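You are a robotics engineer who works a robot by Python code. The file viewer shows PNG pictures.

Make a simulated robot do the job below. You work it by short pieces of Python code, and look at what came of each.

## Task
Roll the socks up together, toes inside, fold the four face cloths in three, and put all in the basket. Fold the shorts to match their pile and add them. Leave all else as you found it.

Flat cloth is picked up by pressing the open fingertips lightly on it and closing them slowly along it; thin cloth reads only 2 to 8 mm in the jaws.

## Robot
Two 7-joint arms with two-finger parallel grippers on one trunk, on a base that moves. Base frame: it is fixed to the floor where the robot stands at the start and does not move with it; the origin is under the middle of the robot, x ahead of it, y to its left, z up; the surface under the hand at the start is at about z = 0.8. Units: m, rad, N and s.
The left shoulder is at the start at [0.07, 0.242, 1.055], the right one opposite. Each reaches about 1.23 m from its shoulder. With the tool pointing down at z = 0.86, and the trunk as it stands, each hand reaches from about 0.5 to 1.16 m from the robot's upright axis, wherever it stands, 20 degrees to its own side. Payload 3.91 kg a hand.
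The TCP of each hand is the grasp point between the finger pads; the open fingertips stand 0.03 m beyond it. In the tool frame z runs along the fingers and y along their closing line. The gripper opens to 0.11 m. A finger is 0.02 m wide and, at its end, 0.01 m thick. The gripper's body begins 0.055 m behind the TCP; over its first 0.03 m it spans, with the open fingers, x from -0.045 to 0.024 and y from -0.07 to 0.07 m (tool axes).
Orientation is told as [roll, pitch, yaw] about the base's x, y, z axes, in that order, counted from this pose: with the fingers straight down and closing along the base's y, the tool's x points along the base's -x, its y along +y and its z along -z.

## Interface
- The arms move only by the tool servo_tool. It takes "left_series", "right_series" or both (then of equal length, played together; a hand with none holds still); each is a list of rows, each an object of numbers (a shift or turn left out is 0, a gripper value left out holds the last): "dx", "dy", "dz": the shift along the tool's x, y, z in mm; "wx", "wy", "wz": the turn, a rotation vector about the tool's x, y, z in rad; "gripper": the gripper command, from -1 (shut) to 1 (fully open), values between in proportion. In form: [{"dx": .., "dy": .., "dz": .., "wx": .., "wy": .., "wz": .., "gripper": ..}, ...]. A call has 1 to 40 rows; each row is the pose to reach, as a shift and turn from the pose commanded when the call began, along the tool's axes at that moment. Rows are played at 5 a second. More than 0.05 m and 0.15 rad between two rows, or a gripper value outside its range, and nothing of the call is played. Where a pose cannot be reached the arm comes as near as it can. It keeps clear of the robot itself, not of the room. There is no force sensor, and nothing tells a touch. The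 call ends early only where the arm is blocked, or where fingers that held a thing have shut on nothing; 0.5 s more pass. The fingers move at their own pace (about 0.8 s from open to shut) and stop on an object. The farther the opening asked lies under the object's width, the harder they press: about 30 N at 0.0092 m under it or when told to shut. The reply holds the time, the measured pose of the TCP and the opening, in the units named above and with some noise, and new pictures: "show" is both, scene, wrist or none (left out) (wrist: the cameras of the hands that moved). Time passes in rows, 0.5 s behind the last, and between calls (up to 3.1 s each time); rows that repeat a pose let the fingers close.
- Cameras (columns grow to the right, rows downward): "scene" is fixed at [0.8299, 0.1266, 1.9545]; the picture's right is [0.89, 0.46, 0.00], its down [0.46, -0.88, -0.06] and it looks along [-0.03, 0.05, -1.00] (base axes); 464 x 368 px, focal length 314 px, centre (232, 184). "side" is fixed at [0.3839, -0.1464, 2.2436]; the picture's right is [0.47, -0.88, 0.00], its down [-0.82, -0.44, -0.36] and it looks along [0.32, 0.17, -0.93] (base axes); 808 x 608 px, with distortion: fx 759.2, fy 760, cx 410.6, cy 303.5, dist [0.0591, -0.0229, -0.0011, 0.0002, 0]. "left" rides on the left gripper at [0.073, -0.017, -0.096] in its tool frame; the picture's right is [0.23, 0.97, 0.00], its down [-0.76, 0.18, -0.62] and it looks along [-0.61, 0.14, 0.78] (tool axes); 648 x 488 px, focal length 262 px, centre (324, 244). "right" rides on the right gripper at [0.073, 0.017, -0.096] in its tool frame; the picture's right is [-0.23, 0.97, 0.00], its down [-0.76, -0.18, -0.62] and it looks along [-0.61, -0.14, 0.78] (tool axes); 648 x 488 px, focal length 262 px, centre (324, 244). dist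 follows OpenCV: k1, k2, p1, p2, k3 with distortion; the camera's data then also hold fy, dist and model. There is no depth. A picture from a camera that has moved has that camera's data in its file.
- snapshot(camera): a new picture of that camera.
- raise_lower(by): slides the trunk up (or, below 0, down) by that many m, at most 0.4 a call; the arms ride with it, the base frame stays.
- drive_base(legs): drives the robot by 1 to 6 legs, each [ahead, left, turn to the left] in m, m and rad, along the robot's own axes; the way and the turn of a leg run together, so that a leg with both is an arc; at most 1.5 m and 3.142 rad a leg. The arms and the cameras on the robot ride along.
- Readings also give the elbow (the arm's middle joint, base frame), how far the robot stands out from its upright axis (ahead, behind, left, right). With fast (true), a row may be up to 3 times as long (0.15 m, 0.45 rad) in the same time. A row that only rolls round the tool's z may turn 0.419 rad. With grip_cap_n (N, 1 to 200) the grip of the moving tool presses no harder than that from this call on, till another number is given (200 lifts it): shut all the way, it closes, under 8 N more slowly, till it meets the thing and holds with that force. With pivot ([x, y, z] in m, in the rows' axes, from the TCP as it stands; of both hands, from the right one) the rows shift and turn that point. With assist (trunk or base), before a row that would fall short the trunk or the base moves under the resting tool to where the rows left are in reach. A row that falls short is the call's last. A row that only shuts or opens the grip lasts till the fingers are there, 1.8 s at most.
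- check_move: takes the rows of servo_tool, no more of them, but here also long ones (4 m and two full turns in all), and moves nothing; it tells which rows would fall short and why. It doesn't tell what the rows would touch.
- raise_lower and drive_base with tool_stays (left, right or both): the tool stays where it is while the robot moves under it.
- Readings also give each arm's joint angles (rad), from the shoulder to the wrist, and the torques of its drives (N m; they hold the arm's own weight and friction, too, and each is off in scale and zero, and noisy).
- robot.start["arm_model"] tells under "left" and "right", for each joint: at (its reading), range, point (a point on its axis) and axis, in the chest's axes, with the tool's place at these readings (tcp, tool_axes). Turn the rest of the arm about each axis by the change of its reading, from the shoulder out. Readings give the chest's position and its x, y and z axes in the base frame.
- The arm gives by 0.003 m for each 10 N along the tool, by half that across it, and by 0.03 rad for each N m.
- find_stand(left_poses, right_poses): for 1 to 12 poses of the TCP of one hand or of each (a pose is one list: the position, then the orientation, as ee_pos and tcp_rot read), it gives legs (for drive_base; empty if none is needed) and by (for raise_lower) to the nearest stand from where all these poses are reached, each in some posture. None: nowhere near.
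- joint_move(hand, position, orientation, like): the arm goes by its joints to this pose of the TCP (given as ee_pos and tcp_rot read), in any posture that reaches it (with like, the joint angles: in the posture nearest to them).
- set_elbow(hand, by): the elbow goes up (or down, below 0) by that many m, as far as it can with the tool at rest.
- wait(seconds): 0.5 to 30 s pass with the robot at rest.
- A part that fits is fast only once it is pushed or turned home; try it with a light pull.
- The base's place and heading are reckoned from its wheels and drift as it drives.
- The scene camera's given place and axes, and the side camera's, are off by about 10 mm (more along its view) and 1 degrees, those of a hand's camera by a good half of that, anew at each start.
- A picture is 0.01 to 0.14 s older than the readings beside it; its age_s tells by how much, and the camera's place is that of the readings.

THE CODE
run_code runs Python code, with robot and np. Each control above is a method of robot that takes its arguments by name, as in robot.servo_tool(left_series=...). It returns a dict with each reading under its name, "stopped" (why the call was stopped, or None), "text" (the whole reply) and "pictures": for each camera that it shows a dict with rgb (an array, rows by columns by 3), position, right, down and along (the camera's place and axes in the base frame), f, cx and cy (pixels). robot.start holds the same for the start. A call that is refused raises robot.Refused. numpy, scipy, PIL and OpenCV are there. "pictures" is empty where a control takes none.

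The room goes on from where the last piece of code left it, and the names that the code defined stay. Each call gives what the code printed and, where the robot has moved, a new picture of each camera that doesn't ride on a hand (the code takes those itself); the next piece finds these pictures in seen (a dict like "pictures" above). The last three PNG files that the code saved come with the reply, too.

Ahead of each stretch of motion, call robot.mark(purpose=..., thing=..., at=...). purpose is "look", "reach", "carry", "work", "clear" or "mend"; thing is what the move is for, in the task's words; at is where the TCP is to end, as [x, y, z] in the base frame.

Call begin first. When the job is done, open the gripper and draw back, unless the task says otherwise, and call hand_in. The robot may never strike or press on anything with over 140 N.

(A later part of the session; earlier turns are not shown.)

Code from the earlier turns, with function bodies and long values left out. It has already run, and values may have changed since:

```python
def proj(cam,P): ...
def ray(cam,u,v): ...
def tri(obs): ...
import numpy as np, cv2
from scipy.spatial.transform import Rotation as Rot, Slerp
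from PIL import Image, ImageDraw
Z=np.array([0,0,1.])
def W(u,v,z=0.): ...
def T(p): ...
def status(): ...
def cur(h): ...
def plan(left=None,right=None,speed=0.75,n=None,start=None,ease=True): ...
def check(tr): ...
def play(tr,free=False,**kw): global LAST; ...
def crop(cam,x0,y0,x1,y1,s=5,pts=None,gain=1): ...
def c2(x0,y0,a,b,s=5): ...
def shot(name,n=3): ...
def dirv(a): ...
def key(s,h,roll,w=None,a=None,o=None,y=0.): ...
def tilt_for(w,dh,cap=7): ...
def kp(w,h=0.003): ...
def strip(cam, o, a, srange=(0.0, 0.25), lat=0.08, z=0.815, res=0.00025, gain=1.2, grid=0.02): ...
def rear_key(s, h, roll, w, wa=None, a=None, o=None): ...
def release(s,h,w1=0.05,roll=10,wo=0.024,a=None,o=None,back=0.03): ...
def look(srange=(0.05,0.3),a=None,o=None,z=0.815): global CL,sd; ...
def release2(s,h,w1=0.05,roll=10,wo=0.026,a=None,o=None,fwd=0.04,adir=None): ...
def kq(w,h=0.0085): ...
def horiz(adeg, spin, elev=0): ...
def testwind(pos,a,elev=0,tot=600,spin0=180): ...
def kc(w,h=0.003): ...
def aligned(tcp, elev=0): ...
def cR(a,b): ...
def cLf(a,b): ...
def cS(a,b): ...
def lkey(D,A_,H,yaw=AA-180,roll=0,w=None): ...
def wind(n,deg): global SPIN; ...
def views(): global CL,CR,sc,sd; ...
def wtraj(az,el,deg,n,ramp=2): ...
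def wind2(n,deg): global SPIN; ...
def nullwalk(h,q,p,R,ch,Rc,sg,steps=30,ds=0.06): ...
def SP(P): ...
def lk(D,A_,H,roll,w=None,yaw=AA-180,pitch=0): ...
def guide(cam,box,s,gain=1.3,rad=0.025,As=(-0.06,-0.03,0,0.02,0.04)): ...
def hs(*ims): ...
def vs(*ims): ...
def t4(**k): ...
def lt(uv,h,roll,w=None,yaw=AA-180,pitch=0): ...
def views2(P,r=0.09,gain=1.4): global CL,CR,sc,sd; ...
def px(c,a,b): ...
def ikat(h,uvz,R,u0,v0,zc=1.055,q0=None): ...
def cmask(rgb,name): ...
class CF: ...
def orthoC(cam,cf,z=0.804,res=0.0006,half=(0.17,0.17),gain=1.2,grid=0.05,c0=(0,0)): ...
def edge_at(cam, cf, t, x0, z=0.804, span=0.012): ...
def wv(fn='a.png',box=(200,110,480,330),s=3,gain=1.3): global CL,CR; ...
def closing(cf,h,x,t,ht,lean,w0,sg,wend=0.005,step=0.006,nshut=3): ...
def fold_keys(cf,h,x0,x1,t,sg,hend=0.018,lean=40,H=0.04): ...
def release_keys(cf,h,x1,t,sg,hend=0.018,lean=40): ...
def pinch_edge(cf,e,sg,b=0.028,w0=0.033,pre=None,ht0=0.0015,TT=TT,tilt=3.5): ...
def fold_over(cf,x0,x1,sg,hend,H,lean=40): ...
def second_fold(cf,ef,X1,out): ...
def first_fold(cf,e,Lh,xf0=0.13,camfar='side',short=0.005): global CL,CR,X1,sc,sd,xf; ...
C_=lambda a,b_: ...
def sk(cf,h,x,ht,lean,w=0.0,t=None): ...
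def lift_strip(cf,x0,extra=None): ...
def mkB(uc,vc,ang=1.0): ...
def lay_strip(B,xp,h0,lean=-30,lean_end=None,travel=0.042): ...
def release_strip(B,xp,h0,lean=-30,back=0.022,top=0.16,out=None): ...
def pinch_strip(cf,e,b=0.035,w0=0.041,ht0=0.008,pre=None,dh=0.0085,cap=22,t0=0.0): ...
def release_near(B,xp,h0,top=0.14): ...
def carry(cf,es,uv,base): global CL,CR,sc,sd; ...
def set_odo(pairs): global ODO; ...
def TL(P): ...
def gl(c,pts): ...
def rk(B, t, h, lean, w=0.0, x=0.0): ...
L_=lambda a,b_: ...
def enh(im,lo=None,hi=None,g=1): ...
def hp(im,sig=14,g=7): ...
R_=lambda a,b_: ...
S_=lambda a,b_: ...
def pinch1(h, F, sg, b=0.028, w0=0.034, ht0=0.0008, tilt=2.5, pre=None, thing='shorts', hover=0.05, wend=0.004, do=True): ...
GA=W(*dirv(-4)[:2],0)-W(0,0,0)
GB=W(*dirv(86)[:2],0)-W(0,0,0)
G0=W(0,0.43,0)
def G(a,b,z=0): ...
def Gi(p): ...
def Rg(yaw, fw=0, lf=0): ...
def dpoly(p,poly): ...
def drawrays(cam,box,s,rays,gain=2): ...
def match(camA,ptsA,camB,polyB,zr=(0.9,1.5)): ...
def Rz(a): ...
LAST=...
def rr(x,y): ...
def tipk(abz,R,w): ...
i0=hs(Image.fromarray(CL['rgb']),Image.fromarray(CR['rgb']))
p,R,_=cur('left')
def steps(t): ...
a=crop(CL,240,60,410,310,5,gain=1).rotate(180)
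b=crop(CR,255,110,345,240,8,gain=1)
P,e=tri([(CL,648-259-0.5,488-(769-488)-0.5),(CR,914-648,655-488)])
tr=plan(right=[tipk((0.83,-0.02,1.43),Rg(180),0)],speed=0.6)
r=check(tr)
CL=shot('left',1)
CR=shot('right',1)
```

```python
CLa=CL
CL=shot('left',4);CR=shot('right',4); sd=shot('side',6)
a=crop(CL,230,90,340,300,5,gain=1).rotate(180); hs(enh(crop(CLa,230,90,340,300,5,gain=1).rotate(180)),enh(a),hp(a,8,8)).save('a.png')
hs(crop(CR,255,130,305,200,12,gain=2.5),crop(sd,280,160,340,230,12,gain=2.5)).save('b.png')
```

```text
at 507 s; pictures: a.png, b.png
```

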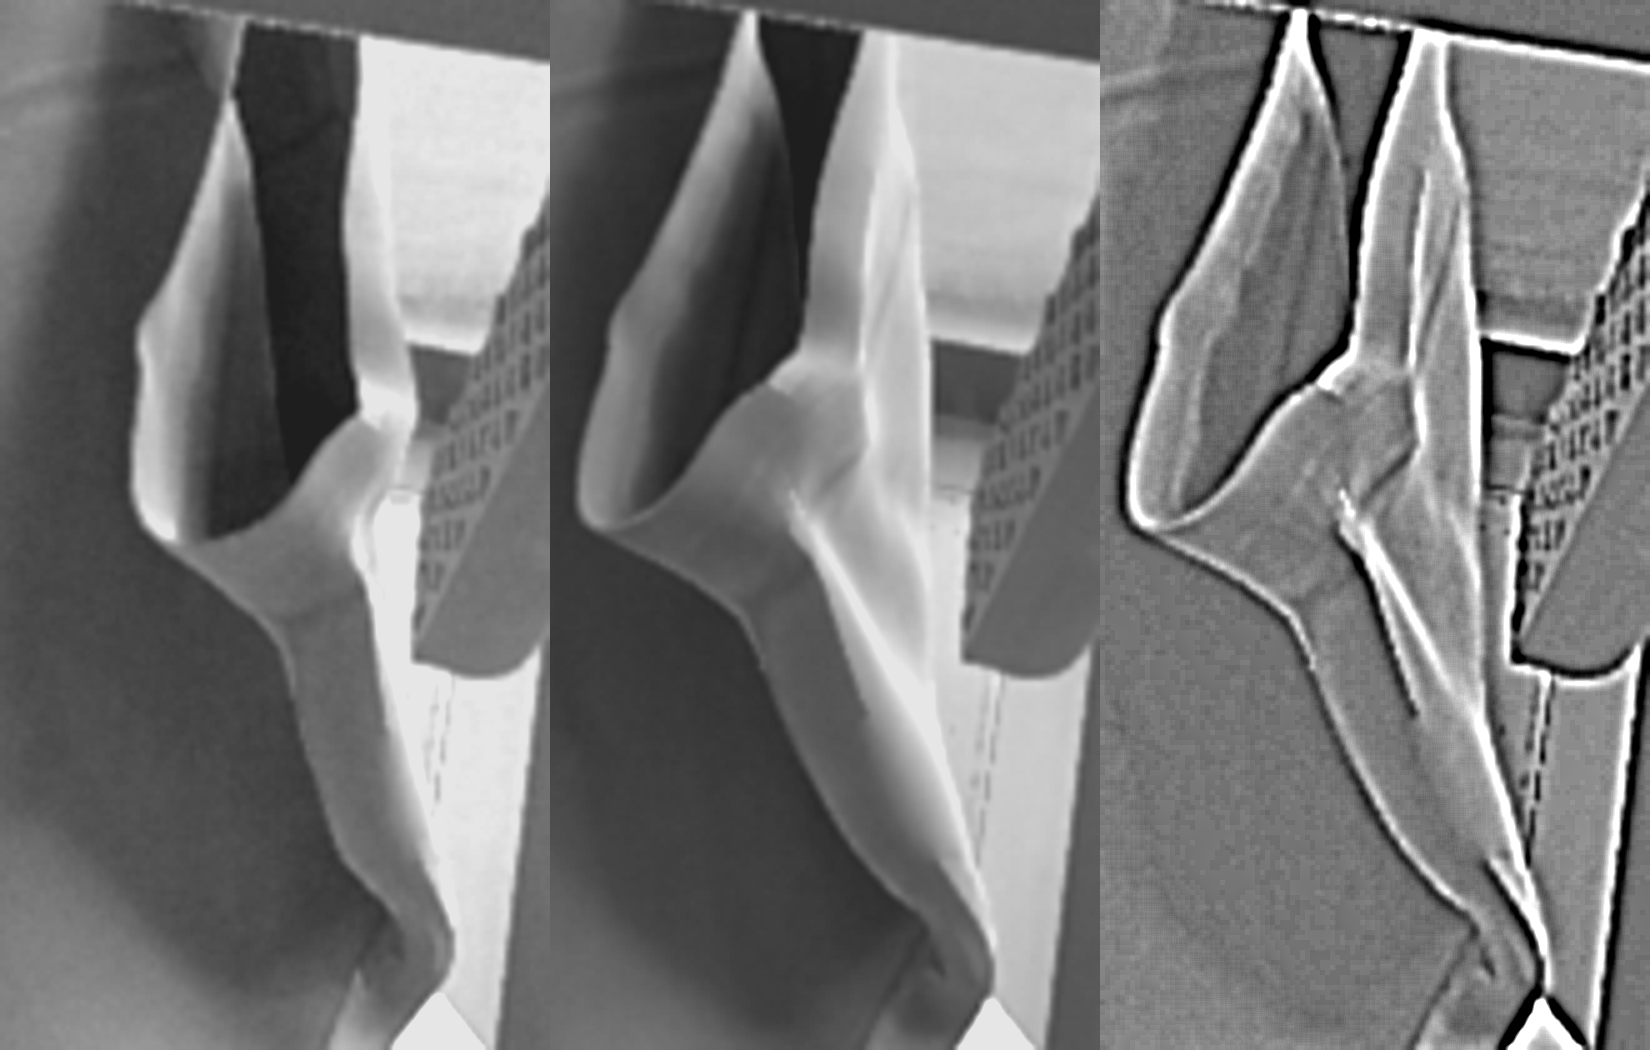

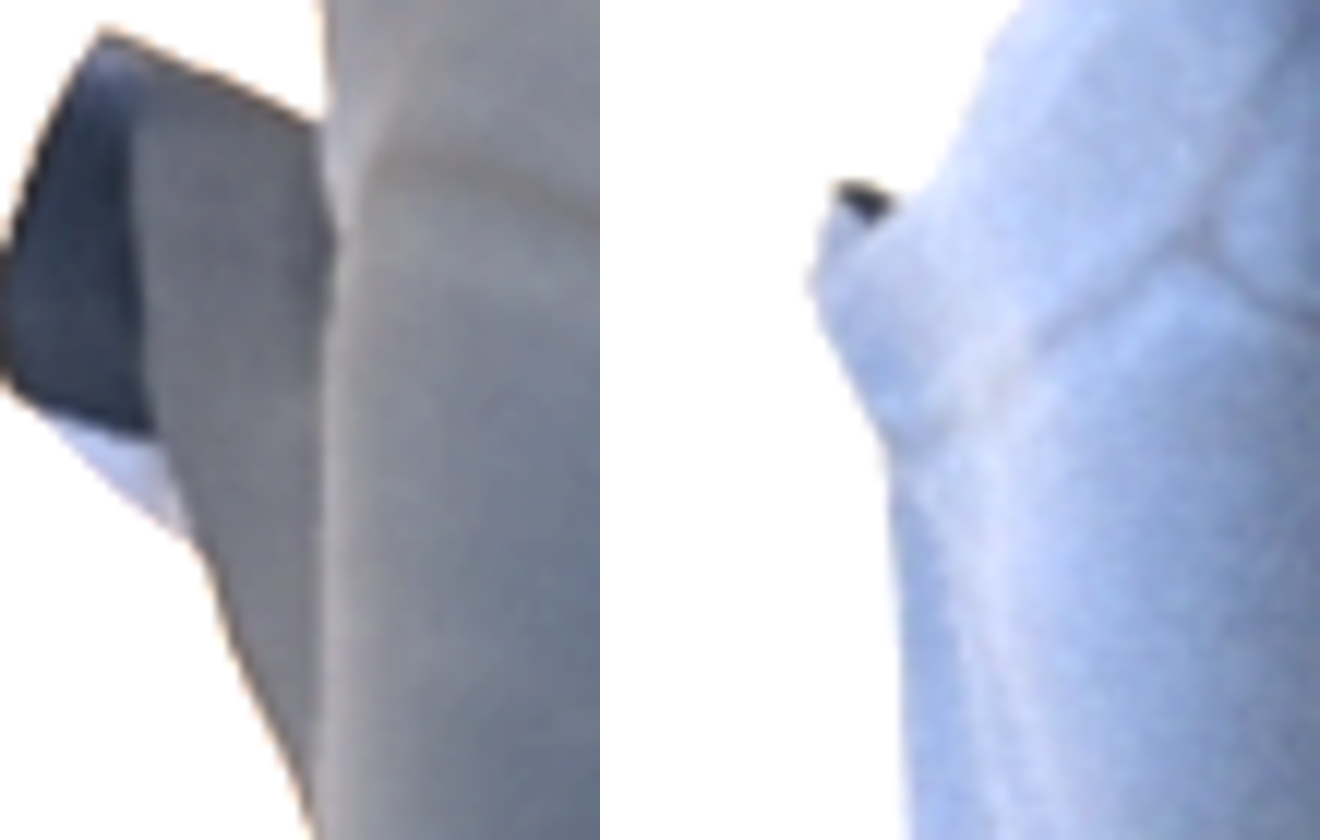

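```python
ims=[];SS=[]
for i in range(4):
    LAST=robot.wait(seconds=4.0 if i==0 else 0.5); l_=shot('left',1); r_=shot('right',1); SS.append((l_,r_))
    ims.append(vs(crop(l_,250,150,350,280,4,gain=2.2).rotate(180),crop(r_,245,130,295,195,8,gain=2.5)))
hs(*ims).save('a.png')
```

```text
at 513 s; pictures: scene, side, a.png
```

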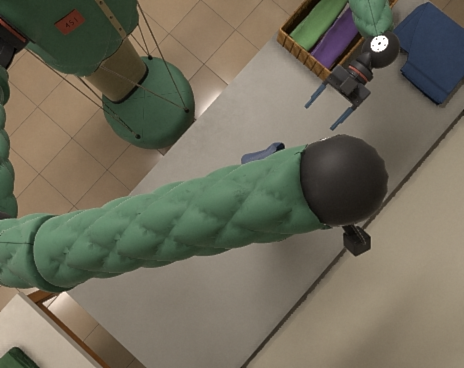

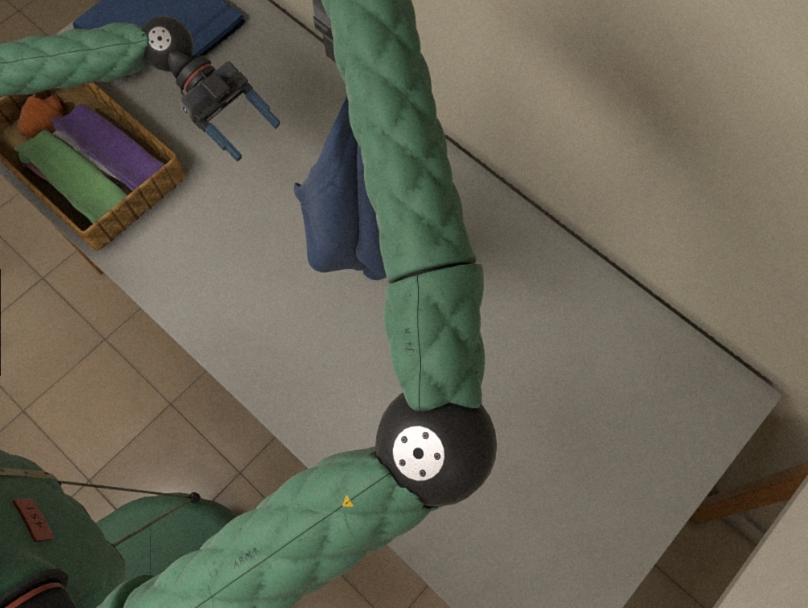

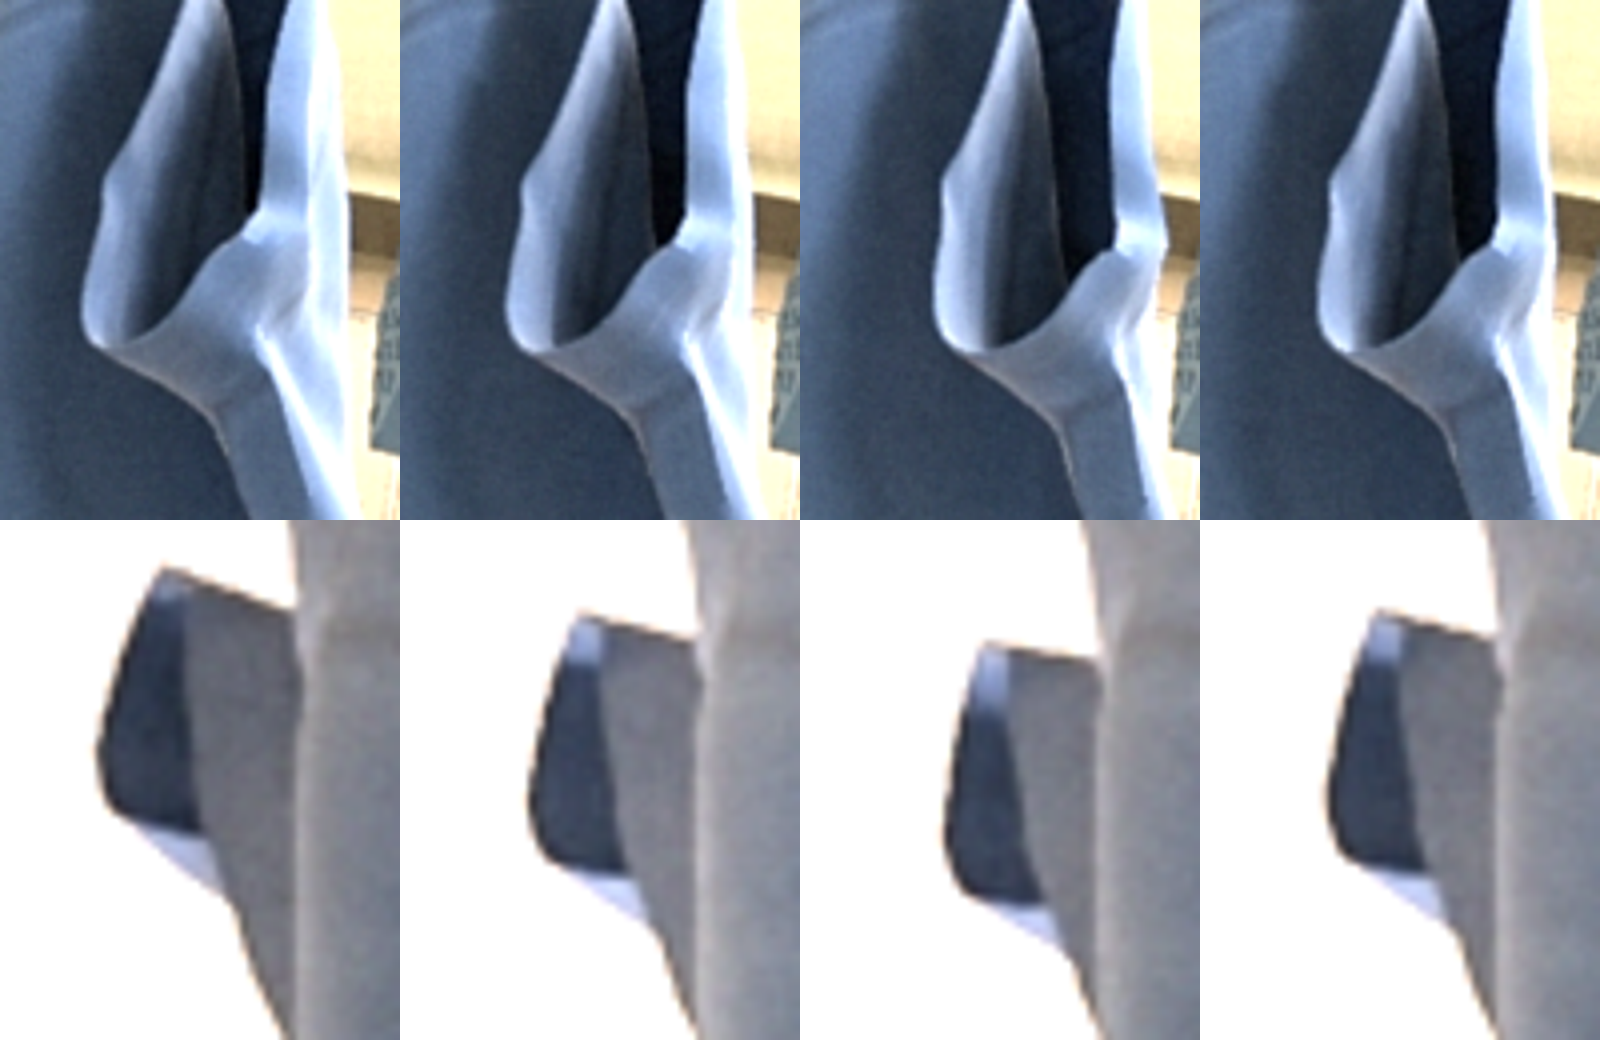

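```python
l_,r_=SS[3]
def rl(x,y): return (350-x/4-0.5,280-y/4-0.5)
polyR=[c2(245,130,x,y,8) for x,y in [(225,330),(205,220),(200,130),(180,92),(155,170),(135,240),(128,290),(142,335),(180,346),(226,352)]]
for q in [(130,185),(122,260),(118,320),(135,345),(160,352),(190,346),(215,330),(240,295),(265,265),(297,240)]:
    u,v=rl(*q); d=ray(l_,u,v); ts=np.arange(0.2,0.36,0.001); Ps=l_['position']+ts[:,None]*d
    e=np.array([dpoly(proj(r_,P),np.array(polyR)) for P in Ps]); ii=[i for i in range(1,len(e)-1) if e[i]<e[i-1] and e[i]<=e[i+1] and e[i]<3]
    print(q,[(Gi(Ps[i]).round(3).tolist(),float(round(e[i],1))) for i in ii])
sd=shot('side',6); CL=shot('left',2)
hs(crop(CL,250,130,350,280,5,gain=2.2).rotate(180),crop(sd,280,160,340,230,10,gain=2.2)).save('a.png')
```

```text
(130, 185) [([0.803, 0.069, 1.166], 0.2), ([0.803, 0.066, 1.167], 0.3)]
(122, 260) [([0.8, 0.072, 1.144], 0.1)]
(118, 320) [([0.797, 0.078, 1.127], 0.2)]
(135, 345) [([0.791, 0.082, 1.121], 0.0), ([0.791, 0.078, 1.121], 0.2)]
(160, 352) [([0.784, 0.088, 1.12], 0.1), ([0.784, 0.079, 1.121], 0.2)]
(190, 346) [([0.777, 0.094, 1.122], 0.2), ([0.777, 0.08, 1.124], 0.3)]
(215, 330) [([0.771, 0.097, 1.127], 0.1), ([0.771, 0.081, 1.129], 0.2)]
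(240, 295) [([0.767, 0.098, 1.137], 0.2), ([0.767, 0.08, 1.14], 0.2)]
(265, 265) [([0.762, 0.097, 1.146], 0.2), ([0.762, 0.079, 1.149], 0.2)]
(297, 240) [([0.755, 0.079, 1.158], 0.2)]
at 513 s; pictures: a.png
```

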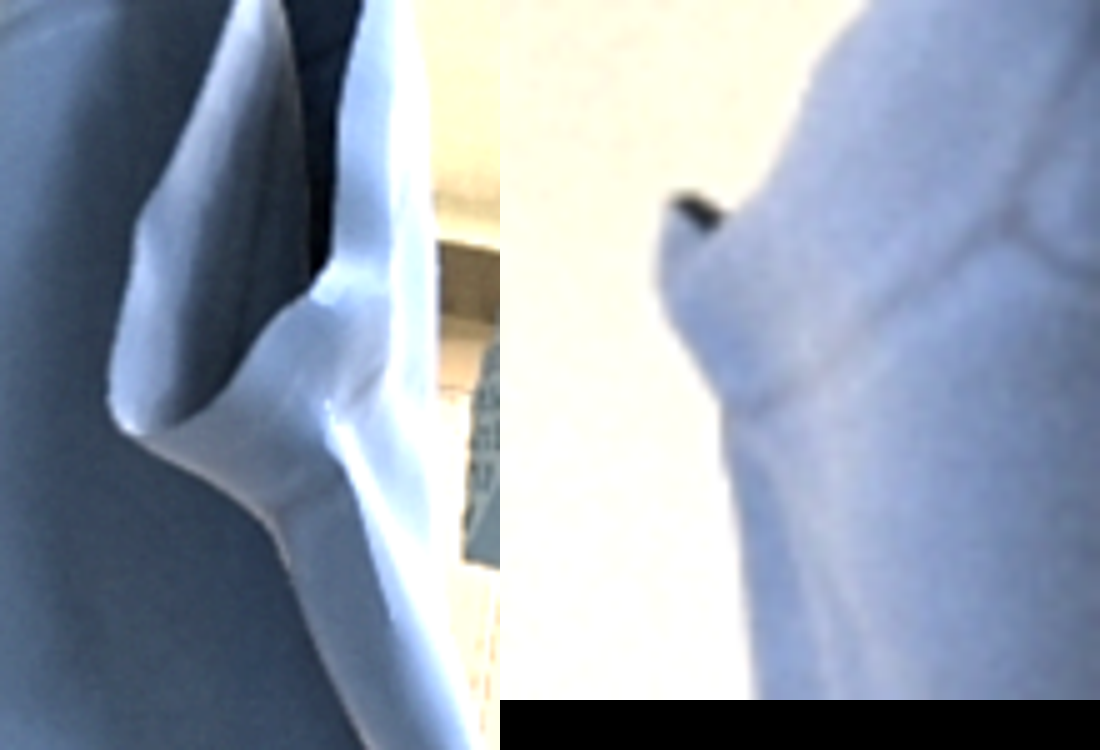

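```python
Rl=Rz(-27)@Rg(-90,0,-62); El=G(0.781,0.086,1.136)
pre=El-Rl[:,2]*0.06
tr=plan(left=[(pre-Rl[:,2]*0.03+0.01*GB,Rz(-18)@Rg(-90,0,-64),0.075),(pre,Rl,0.07)],speed=0.7)
tr=plan(left=[(El,Rl,0.07)],n=4,start=tr); print(len(tr['left']),steps(tr['left'])); r=check(tr)
robot.mark(purpose='reach',thing='shorts',at=El.tolist())
if 'every row' in r['text']: play(tr); status(); print(LAST['left_elbow'])
CL=shot('left',1);CR=shot('right',1); sd=shot('side',2)
hs(crop(CL,200,80,460,310,3,gain=2.2).rotate(180),crop(CR,210,110,320,220,6,gain=2.5)).save('a.png'); crop(sd,250,130,350,230,7,gain=2.2).save('b.png')
```

```text
9 (np.float64(0.03841000834314749), 0.11758024043693549)
every row is in reach
left T [0.785 0.463 1.137] err mm [0.4 1.5 0.6] rot err [-0.005  0.     0.001] w 0.069 q [ 1.4   0.74 -1.36  1.61  2.47 -1.28 -1.31]
right T [0.826 0.354 1.461] err mm [-0.4  2.1  1.4] rot err [-0.002  0.004 -0.004] w 0.0021 q [ 2.08  0.37 -1.58  1.3   1.98 -1.85 -2.15]
clock 515.5 stopped None chest [0.014 0.434 1.253]
[0.7449, 0.825, 1.1921]
at 516 s; pictures: scene, side, a.png, b.png
```

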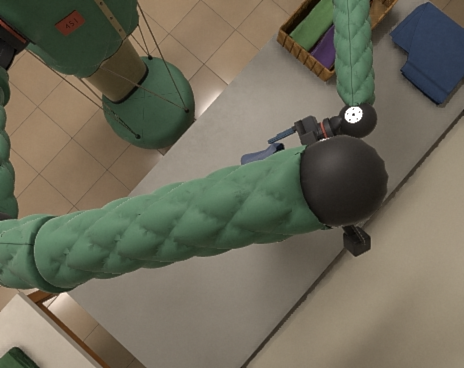

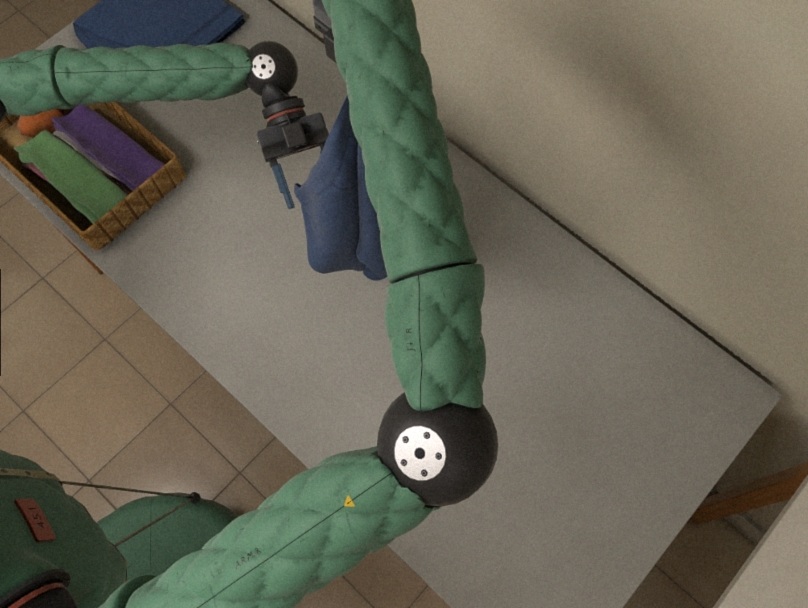

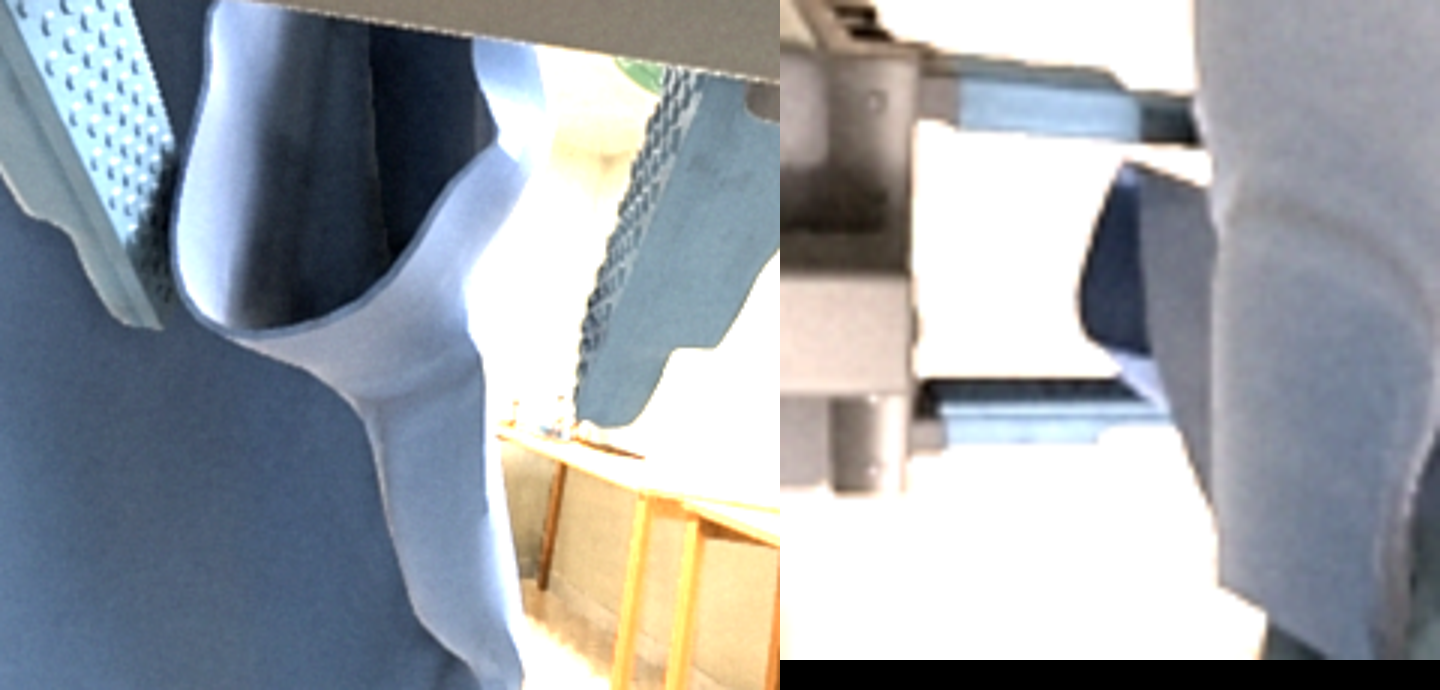

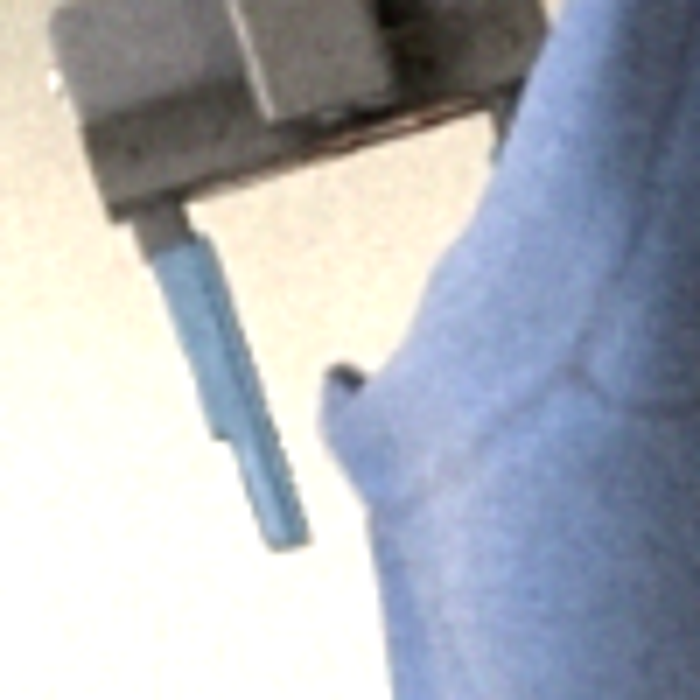

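```python
robot.mark(purpose='reach',thing='shorts',at=El.tolist())
p2=El-0.003*Rl[:,1]*np.sign(Rl[:,1]@(-GA))+0.002*Rl[:,0]
play({'left':[(p2,Rl,0.045),(p2,Rl,0.02),(p2,Rl,0),(p2,Rl,0),(p2,Rl,0)]}); print(LAST['left_gripper_width'])
CL=shot('left',1); i0=crop(CL,200,80,460,310,2,gain=2.2).rotate(180)
if LAST['left_gripper_width']>0.003:
    tr=plan(left=[(G(0.80,0.16,1.22),Rz(-15)@Rg(-90,0,-42),0),(G(0.83,0.18,1.33),Rg(-92,5,-18),0),(G(0.88,0.155,1.40),Rg(-90,15,0),0)],
            right=[(G(0.835,-0.07,1.45),Rg(180,0),0),(G(0.85,-0.13,1.42),Rg(180,5),0),(G(0.88,-0.175,1.40),Rg(180,15),0)],speed=0.6)
    print(len(tr['left']),[float(round(np.linalg.norm(l[0]-r[0]),3)) for l,r in zip(tr['left'],tr['right'])]); r=check(tr)
    robot.mark(purpose='work',thing='shorts',at=tr['left'][-1][0].tolist())
    if 'every row' in r['text']: play(tr); status(); print(LAST['left_elbow'],LAST['right_elbow'])
CL=shot('left',1);CR=shot('right',1)
hs(i0,Image.fromarray(CL['rgb']),Image.fromarray(CR['rgb'])).save('b.png')
```

```text
0.0032
15 [0.339, 0.333, 0.328, 0.327, 0.329, 0.324, 0.32, 0.319, 0.322, 0.327, 0.327, 0.326, 0.327, 0.328, 0.33]
every row is in reach
left T [0.889 0.525 1.4  ] err mm [0.2 1.7 0.2] rot err [ 0.001 -0.003  0.003] w 0.0032 q [ 2.05  0.59 -1.66  1.47  1.74 -1.62 -0.69]
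right T [0.865 0.194 1.402] err mm [-0.9 -0.4  1.6] rot err [0.001 0.005 0.   ] w 0.0021 q [ 2.04  0.63 -1.64  1.48  1.73 -1.64 -2.29]
clock 522.8 stopped None chest [0.014 0.432 1.255]
[0.724, 0.76, 1.471] [0.4, -0.23, 1.462]
at 523 s; pictures: scene, side, b.png
```

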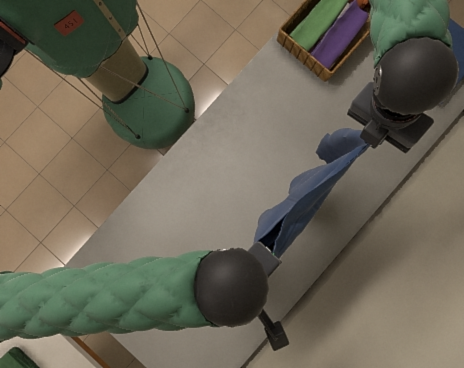

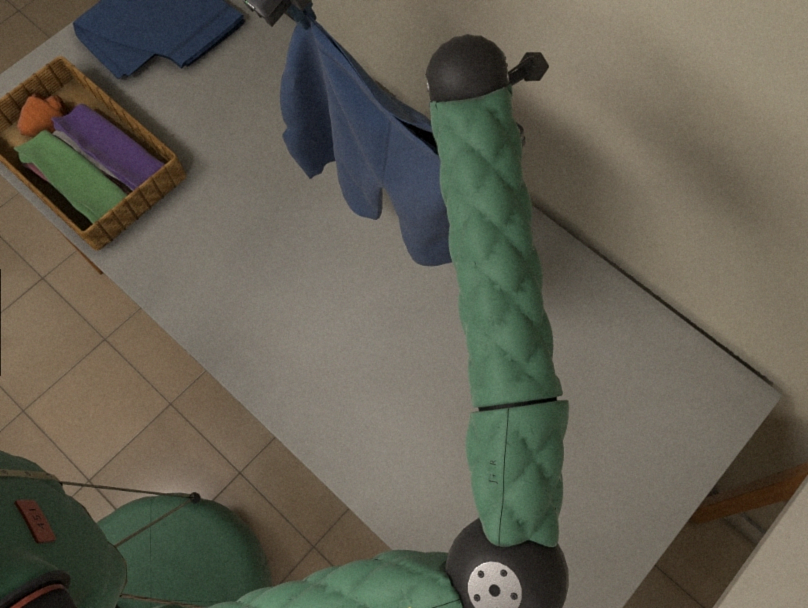

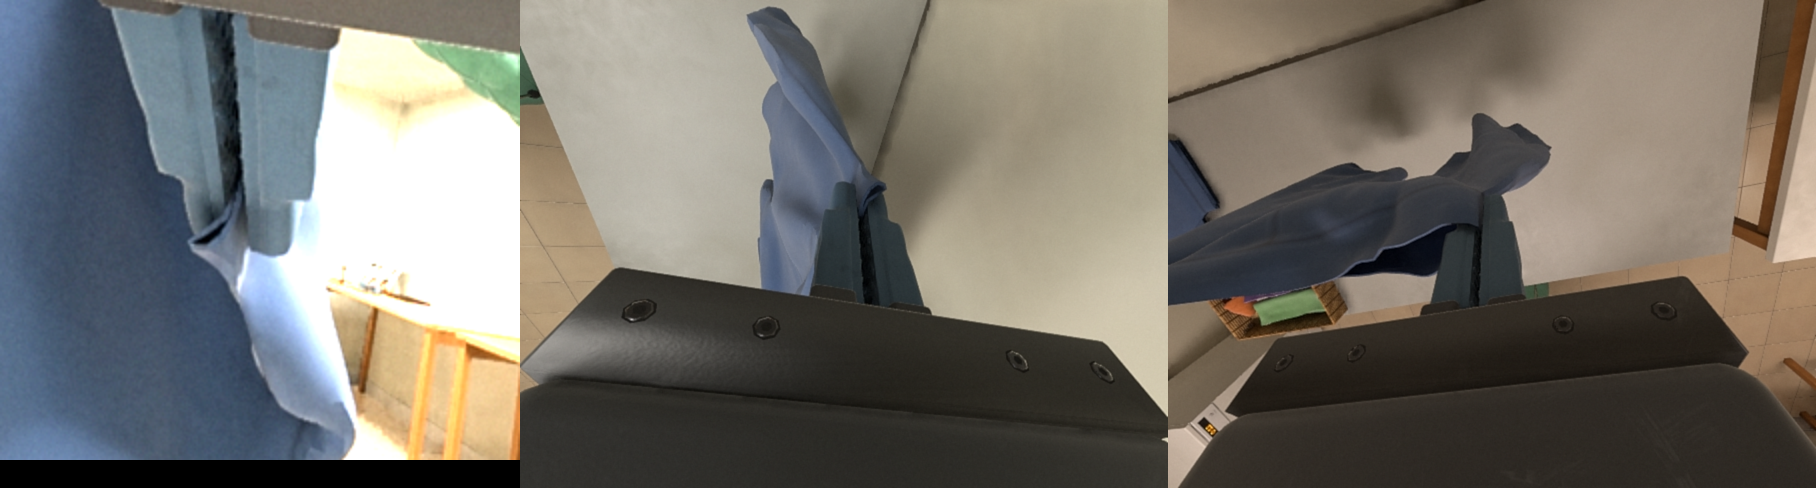

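```python
CL=shot('left',3);CR=shot('right',3); sd=shot('side',10); sc=shot('scene',10)
hs(enh(crop(sd,270,10,460,280,4)),enh(crop(sc,240,115,380,265,6))).save('a.png')
hs(enh(crop(CL,210,0,380,300,3)),enh(crop(CR,0,100,400,320,3))).save('b.png')
```

```text
at 529 s; pictures: a.png, b.png
```

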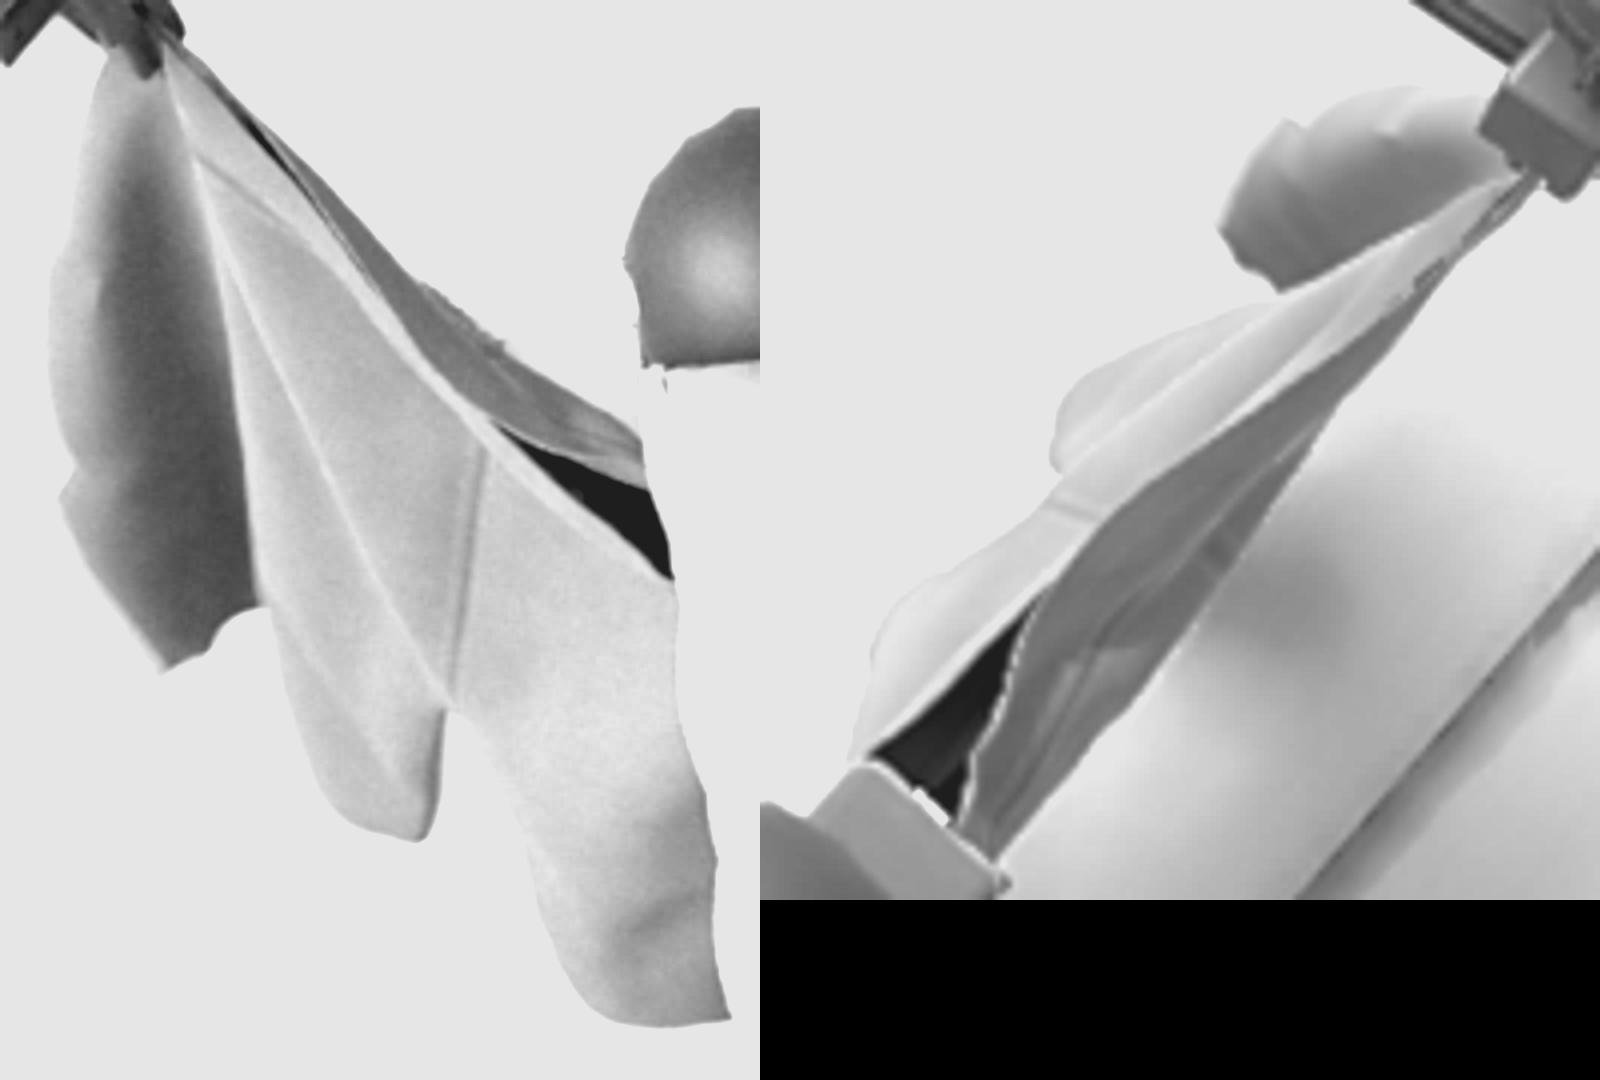

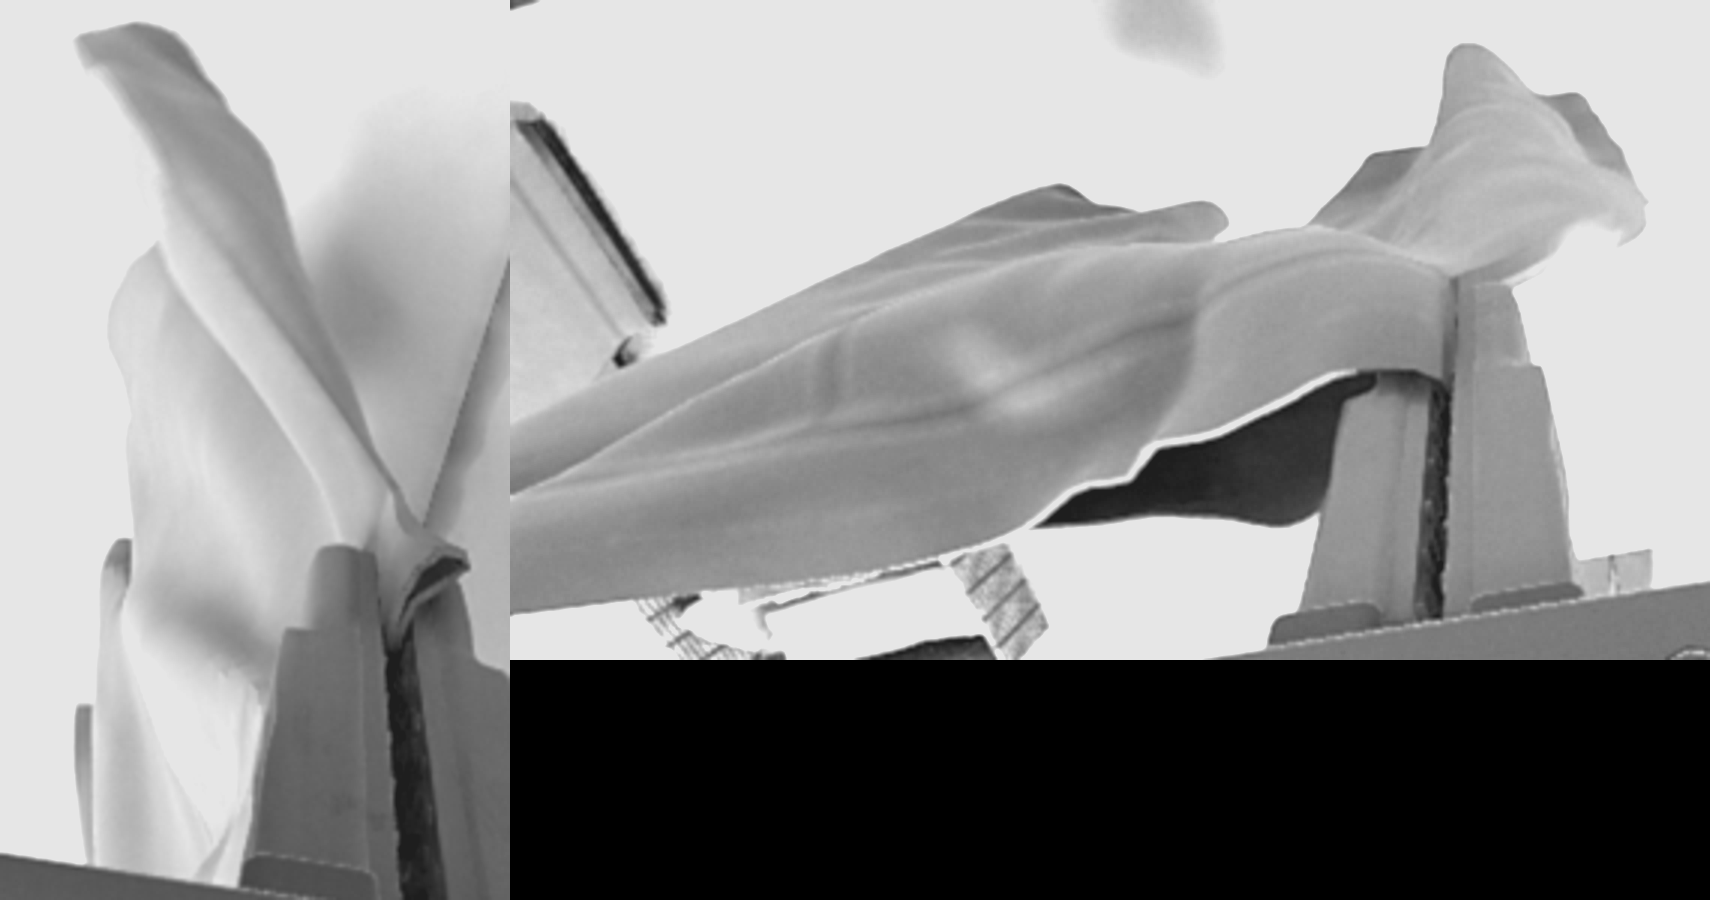

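```python
P,e=tri([(sd,374.5,219),(CR,238,172)]); print('hem',Gi(P).round(3),e)
ks=[(1.02,1.385,28),(1.085,1.355,35),(1.05,1.305,38),(0.90,1.165,42),(0.75,1.025,48),(0.60,0.885,57),(0.535,0.828,63),(0.52,0.815,65)]
def both(ks,bl=0.162,br=-0.178):
    return dict(left=[tipk((a,bl,z),Rg(-90,f),0) for a,z,f in ks],right=[tipk((a,br,z),Rg(180,f),0) for a,z,f in ks])
trL=plan(**both(ks),speed=0.62); print(len(trL['left']),steps(trL['left'])); check(trL)
for h in ('left','right'):
    q=np.array(LAST[h+'_joint angles'])
    for k in trL[h][::5]+[trL[h][-1]]:
        q,e,el=ikat(h,T(k[0]),k[1],0.0,0.43,1.255,q0=q); print(h,Gi(k[0]).round(2),np.round(q,2),np.round(e,4),Gi(W(*el)).round(2))
```

```text
hem [0.888 0.051 0.898] [1.4374613609094347, 1.2498578462109027]
33 (np.float64(0.0370080322552432), 0.05099405004485125)
every row is in reach
left [0.9  0.16 1.4 ] [ 2.01  0.47 -1.66  1.35  1.72 -1.57 -0.76] 0.0 [0.49 0.49 1.47]
left [1.02 0.16 1.41] [ 1.97  0.36 -1.68  1.09  1.58 -1.37 -0.9 ] 0.0 [0.52 0.44 1.46]
left [1.   0.16 1.3 ] [ 1.89  0.48 -1.73  1.36  1.35 -1.17 -0.68] 0.0 [0.51 0.49 1.41]
left [0.87 0.16 1.18] [ 1.82  0.66 -1.78  1.83  1.05 -1.16 -0.32] 0.0 [0.47 0.58 1.36]
left [0.74 0.16 1.05] [ 1.66  0.77 -1.84  2.17  0.66 -1.25 -0.01] 0.0 [0.44 0.63 1.29]
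left [0.62 0.16 0.94] [ 1.45  0.81 -1.96  2.37  0.2  -1.41  0.21] 0.0 [0.42 0.64 1.2 ]
left [0.52 0.16 0.85] [ 1.24  0.78 -2.11  2.41 -0.23 -1.58  0.33] 0.0 [0.41 0.63 1.11]
left [0.49 0.16 0.83] [ 1.17  0.77 -2.16  2.4  -0.38 -1.64  0.36] 0.0 [0.4  0.62 1.08]
right [ 0.9  -0.18  1.4 ] [ 2.03  0.68 -1.66  1.46  1.69 -1.62 -2.3 ] 0.0 [ 0.51 -0.52  1.45]
right [ 1.02 -0.18  1.41] [ 1.98  0.58 -1.68  1.22  1.53 -1.41 -2.43] 0.0 [ 0.54 -0.47  1.45]
right [ 1.   -0.18  1.3 ] [ 1.9   0.69 -1.73  1.48  1.3  -1.22 -2.23] 0.0 [ 0.53 -0.53  1.4 ]
right [ 0.87 -0.18  1.18] [ 1.82  0.88 -1.77  1.92  1.03 -1.21 -1.9 ] 0.0 [ 0.48 -0.6   1.34]
right [ 0.74 -0.18  1.05] [ 1.66  0.99 -1.84  2.25  0.64 -1.27 -1.59] 0.0 [ 0.45 -0.65  1.28]
right [ 0.62 -0.18  0.94] [ 1.42  1.01 -1.97  2.44  0.15 -1.42 -1.35] 0.0 [ 0.43 -0.66  1.2 ]
right [ 0.52 -0.18  0.85] [ 1.2   0.96 -2.12  2.46 -0.3  -1.6  -1.21] 0.0036 [ 0.42 -0.64  1.12]
right [ 0.49 -0.18  0.83] [ 1.12  0.94 -2.17  2.45 -0.45 -1.67 -1.17] 0.0 [ 0.42 -0.63  1.09]
at 531 s; pictures: scene, side
```

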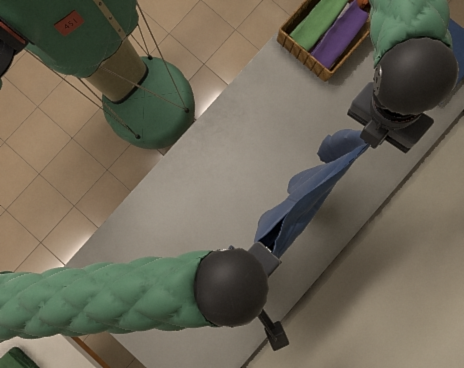

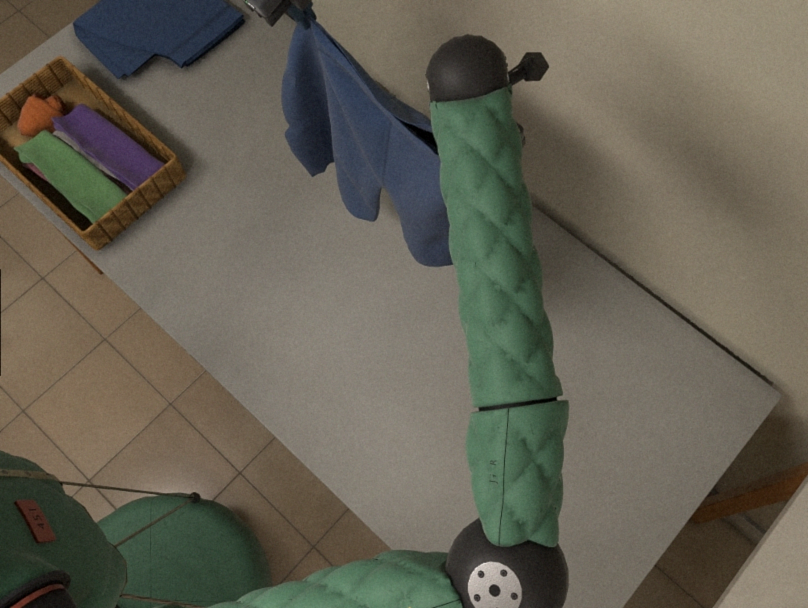

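```python
ks=[(1.02,1.37,28),(1.09,1.335,35),(1.06,1.285,38),(0.91,1.15,42),(0.755,1.015,47),(0.605,0.885,54),(0.545,0.832,57),(0.528,0.816,58)]
trL=plan(**both(ks),speed=0.62); print(len(trL['left']))
robot.mark(purpose='work',thing='shorts',at=trL['left'][-1][0].tolist())
play(trL); status(); print(Gi(LAST['left_elbow']),Gi(LAST['right_elbow']))
def orthoG(cam,ar=(0.42,1.2),br=(-0.45,0.45),z=0.803,res=0.001,grid=0.05,fn=None,pts=None,gain=1.0):
    xs=np.arange(ar[1],ar[0],-res); ys=np.arange(br[1],br[0],-res); X,Y=np.meshgrid(xs,ys,indexing='ij')
    P=G0+X[...,None]*GA+Y[...,None]*GB+z*Z
    uv=proj(cam,P).astype(np.float32); dep=(P-cam['position'])@cam['along']; uv[dep<0.02]=-10
    out=np.clip(cv2.remap(cam['rgb'],uv[...,0],uv[...,1],cv2.INTER_CUBIC).astype(float)*gain,0,255).astype(np.uint8)
    im=Image.fromarray(out); d=ImageDraw.Draw(im,'RGBA')
    if grid:
        for x in np.arange(np.ceil(ar[0]/grid-1e-6)*grid,ar[1],grid):
            r=(ar[1]-x)/res; d.line([(0,r),(im.width,r)],fill=(255,255,0,45)); d.text((2,r),f'{x:.2f}',fill=(255,0,0,255))
        for y in np.arange(np.ceil(br[0]/grid-1e-6)*grid,br[1],grid):
            c=(br[1]-y)/res; d.line([(c,0),(c,im.height)],fill=(255,255,0,45)); d.text((c+2,2),f'{y:.2f}',fill=(255,0,0,255))
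    if pts is not None:
        for p in pts:
            r=(ar[1]-p[0])/res;c=(br[1]-p[1])/res; d.ellipse([c-3,r-3,c+3,r+3],outline=(255,0,0,255))
    if fn: im.save(fn)
    return im
sd=shot('side',6); sc=shot('scene',6)
hs(orthoG(sd,gain=1.8),orthoG(sc,gain=1.5)).save('a.png')
```

```text
32
left T [0.514 0.558 0.832] err mm [ 1.2  1.4 -0.2] rot err [-0.003  0.001  0.001] w 0.0032 q [ 1.25  0.82 -2.18  2.45 -0.22 -1.62  0.4 ]
right T [0.488 0.218 0.834] err mm [-1.1  0.4  1.8] rot err [ 0.005 -0.001  0.002] w 0.0021 q [ 1.24  0.89 -2.18  2.46 -0.26 -1.58 -1.19]
clock 538.4 stopped None chest [0.009 0.432 1.255]
[0.432 0.621 1.113] [ 0.408 -0.639  1.118]
at 538 s; pictures: scene, side, a.png
```

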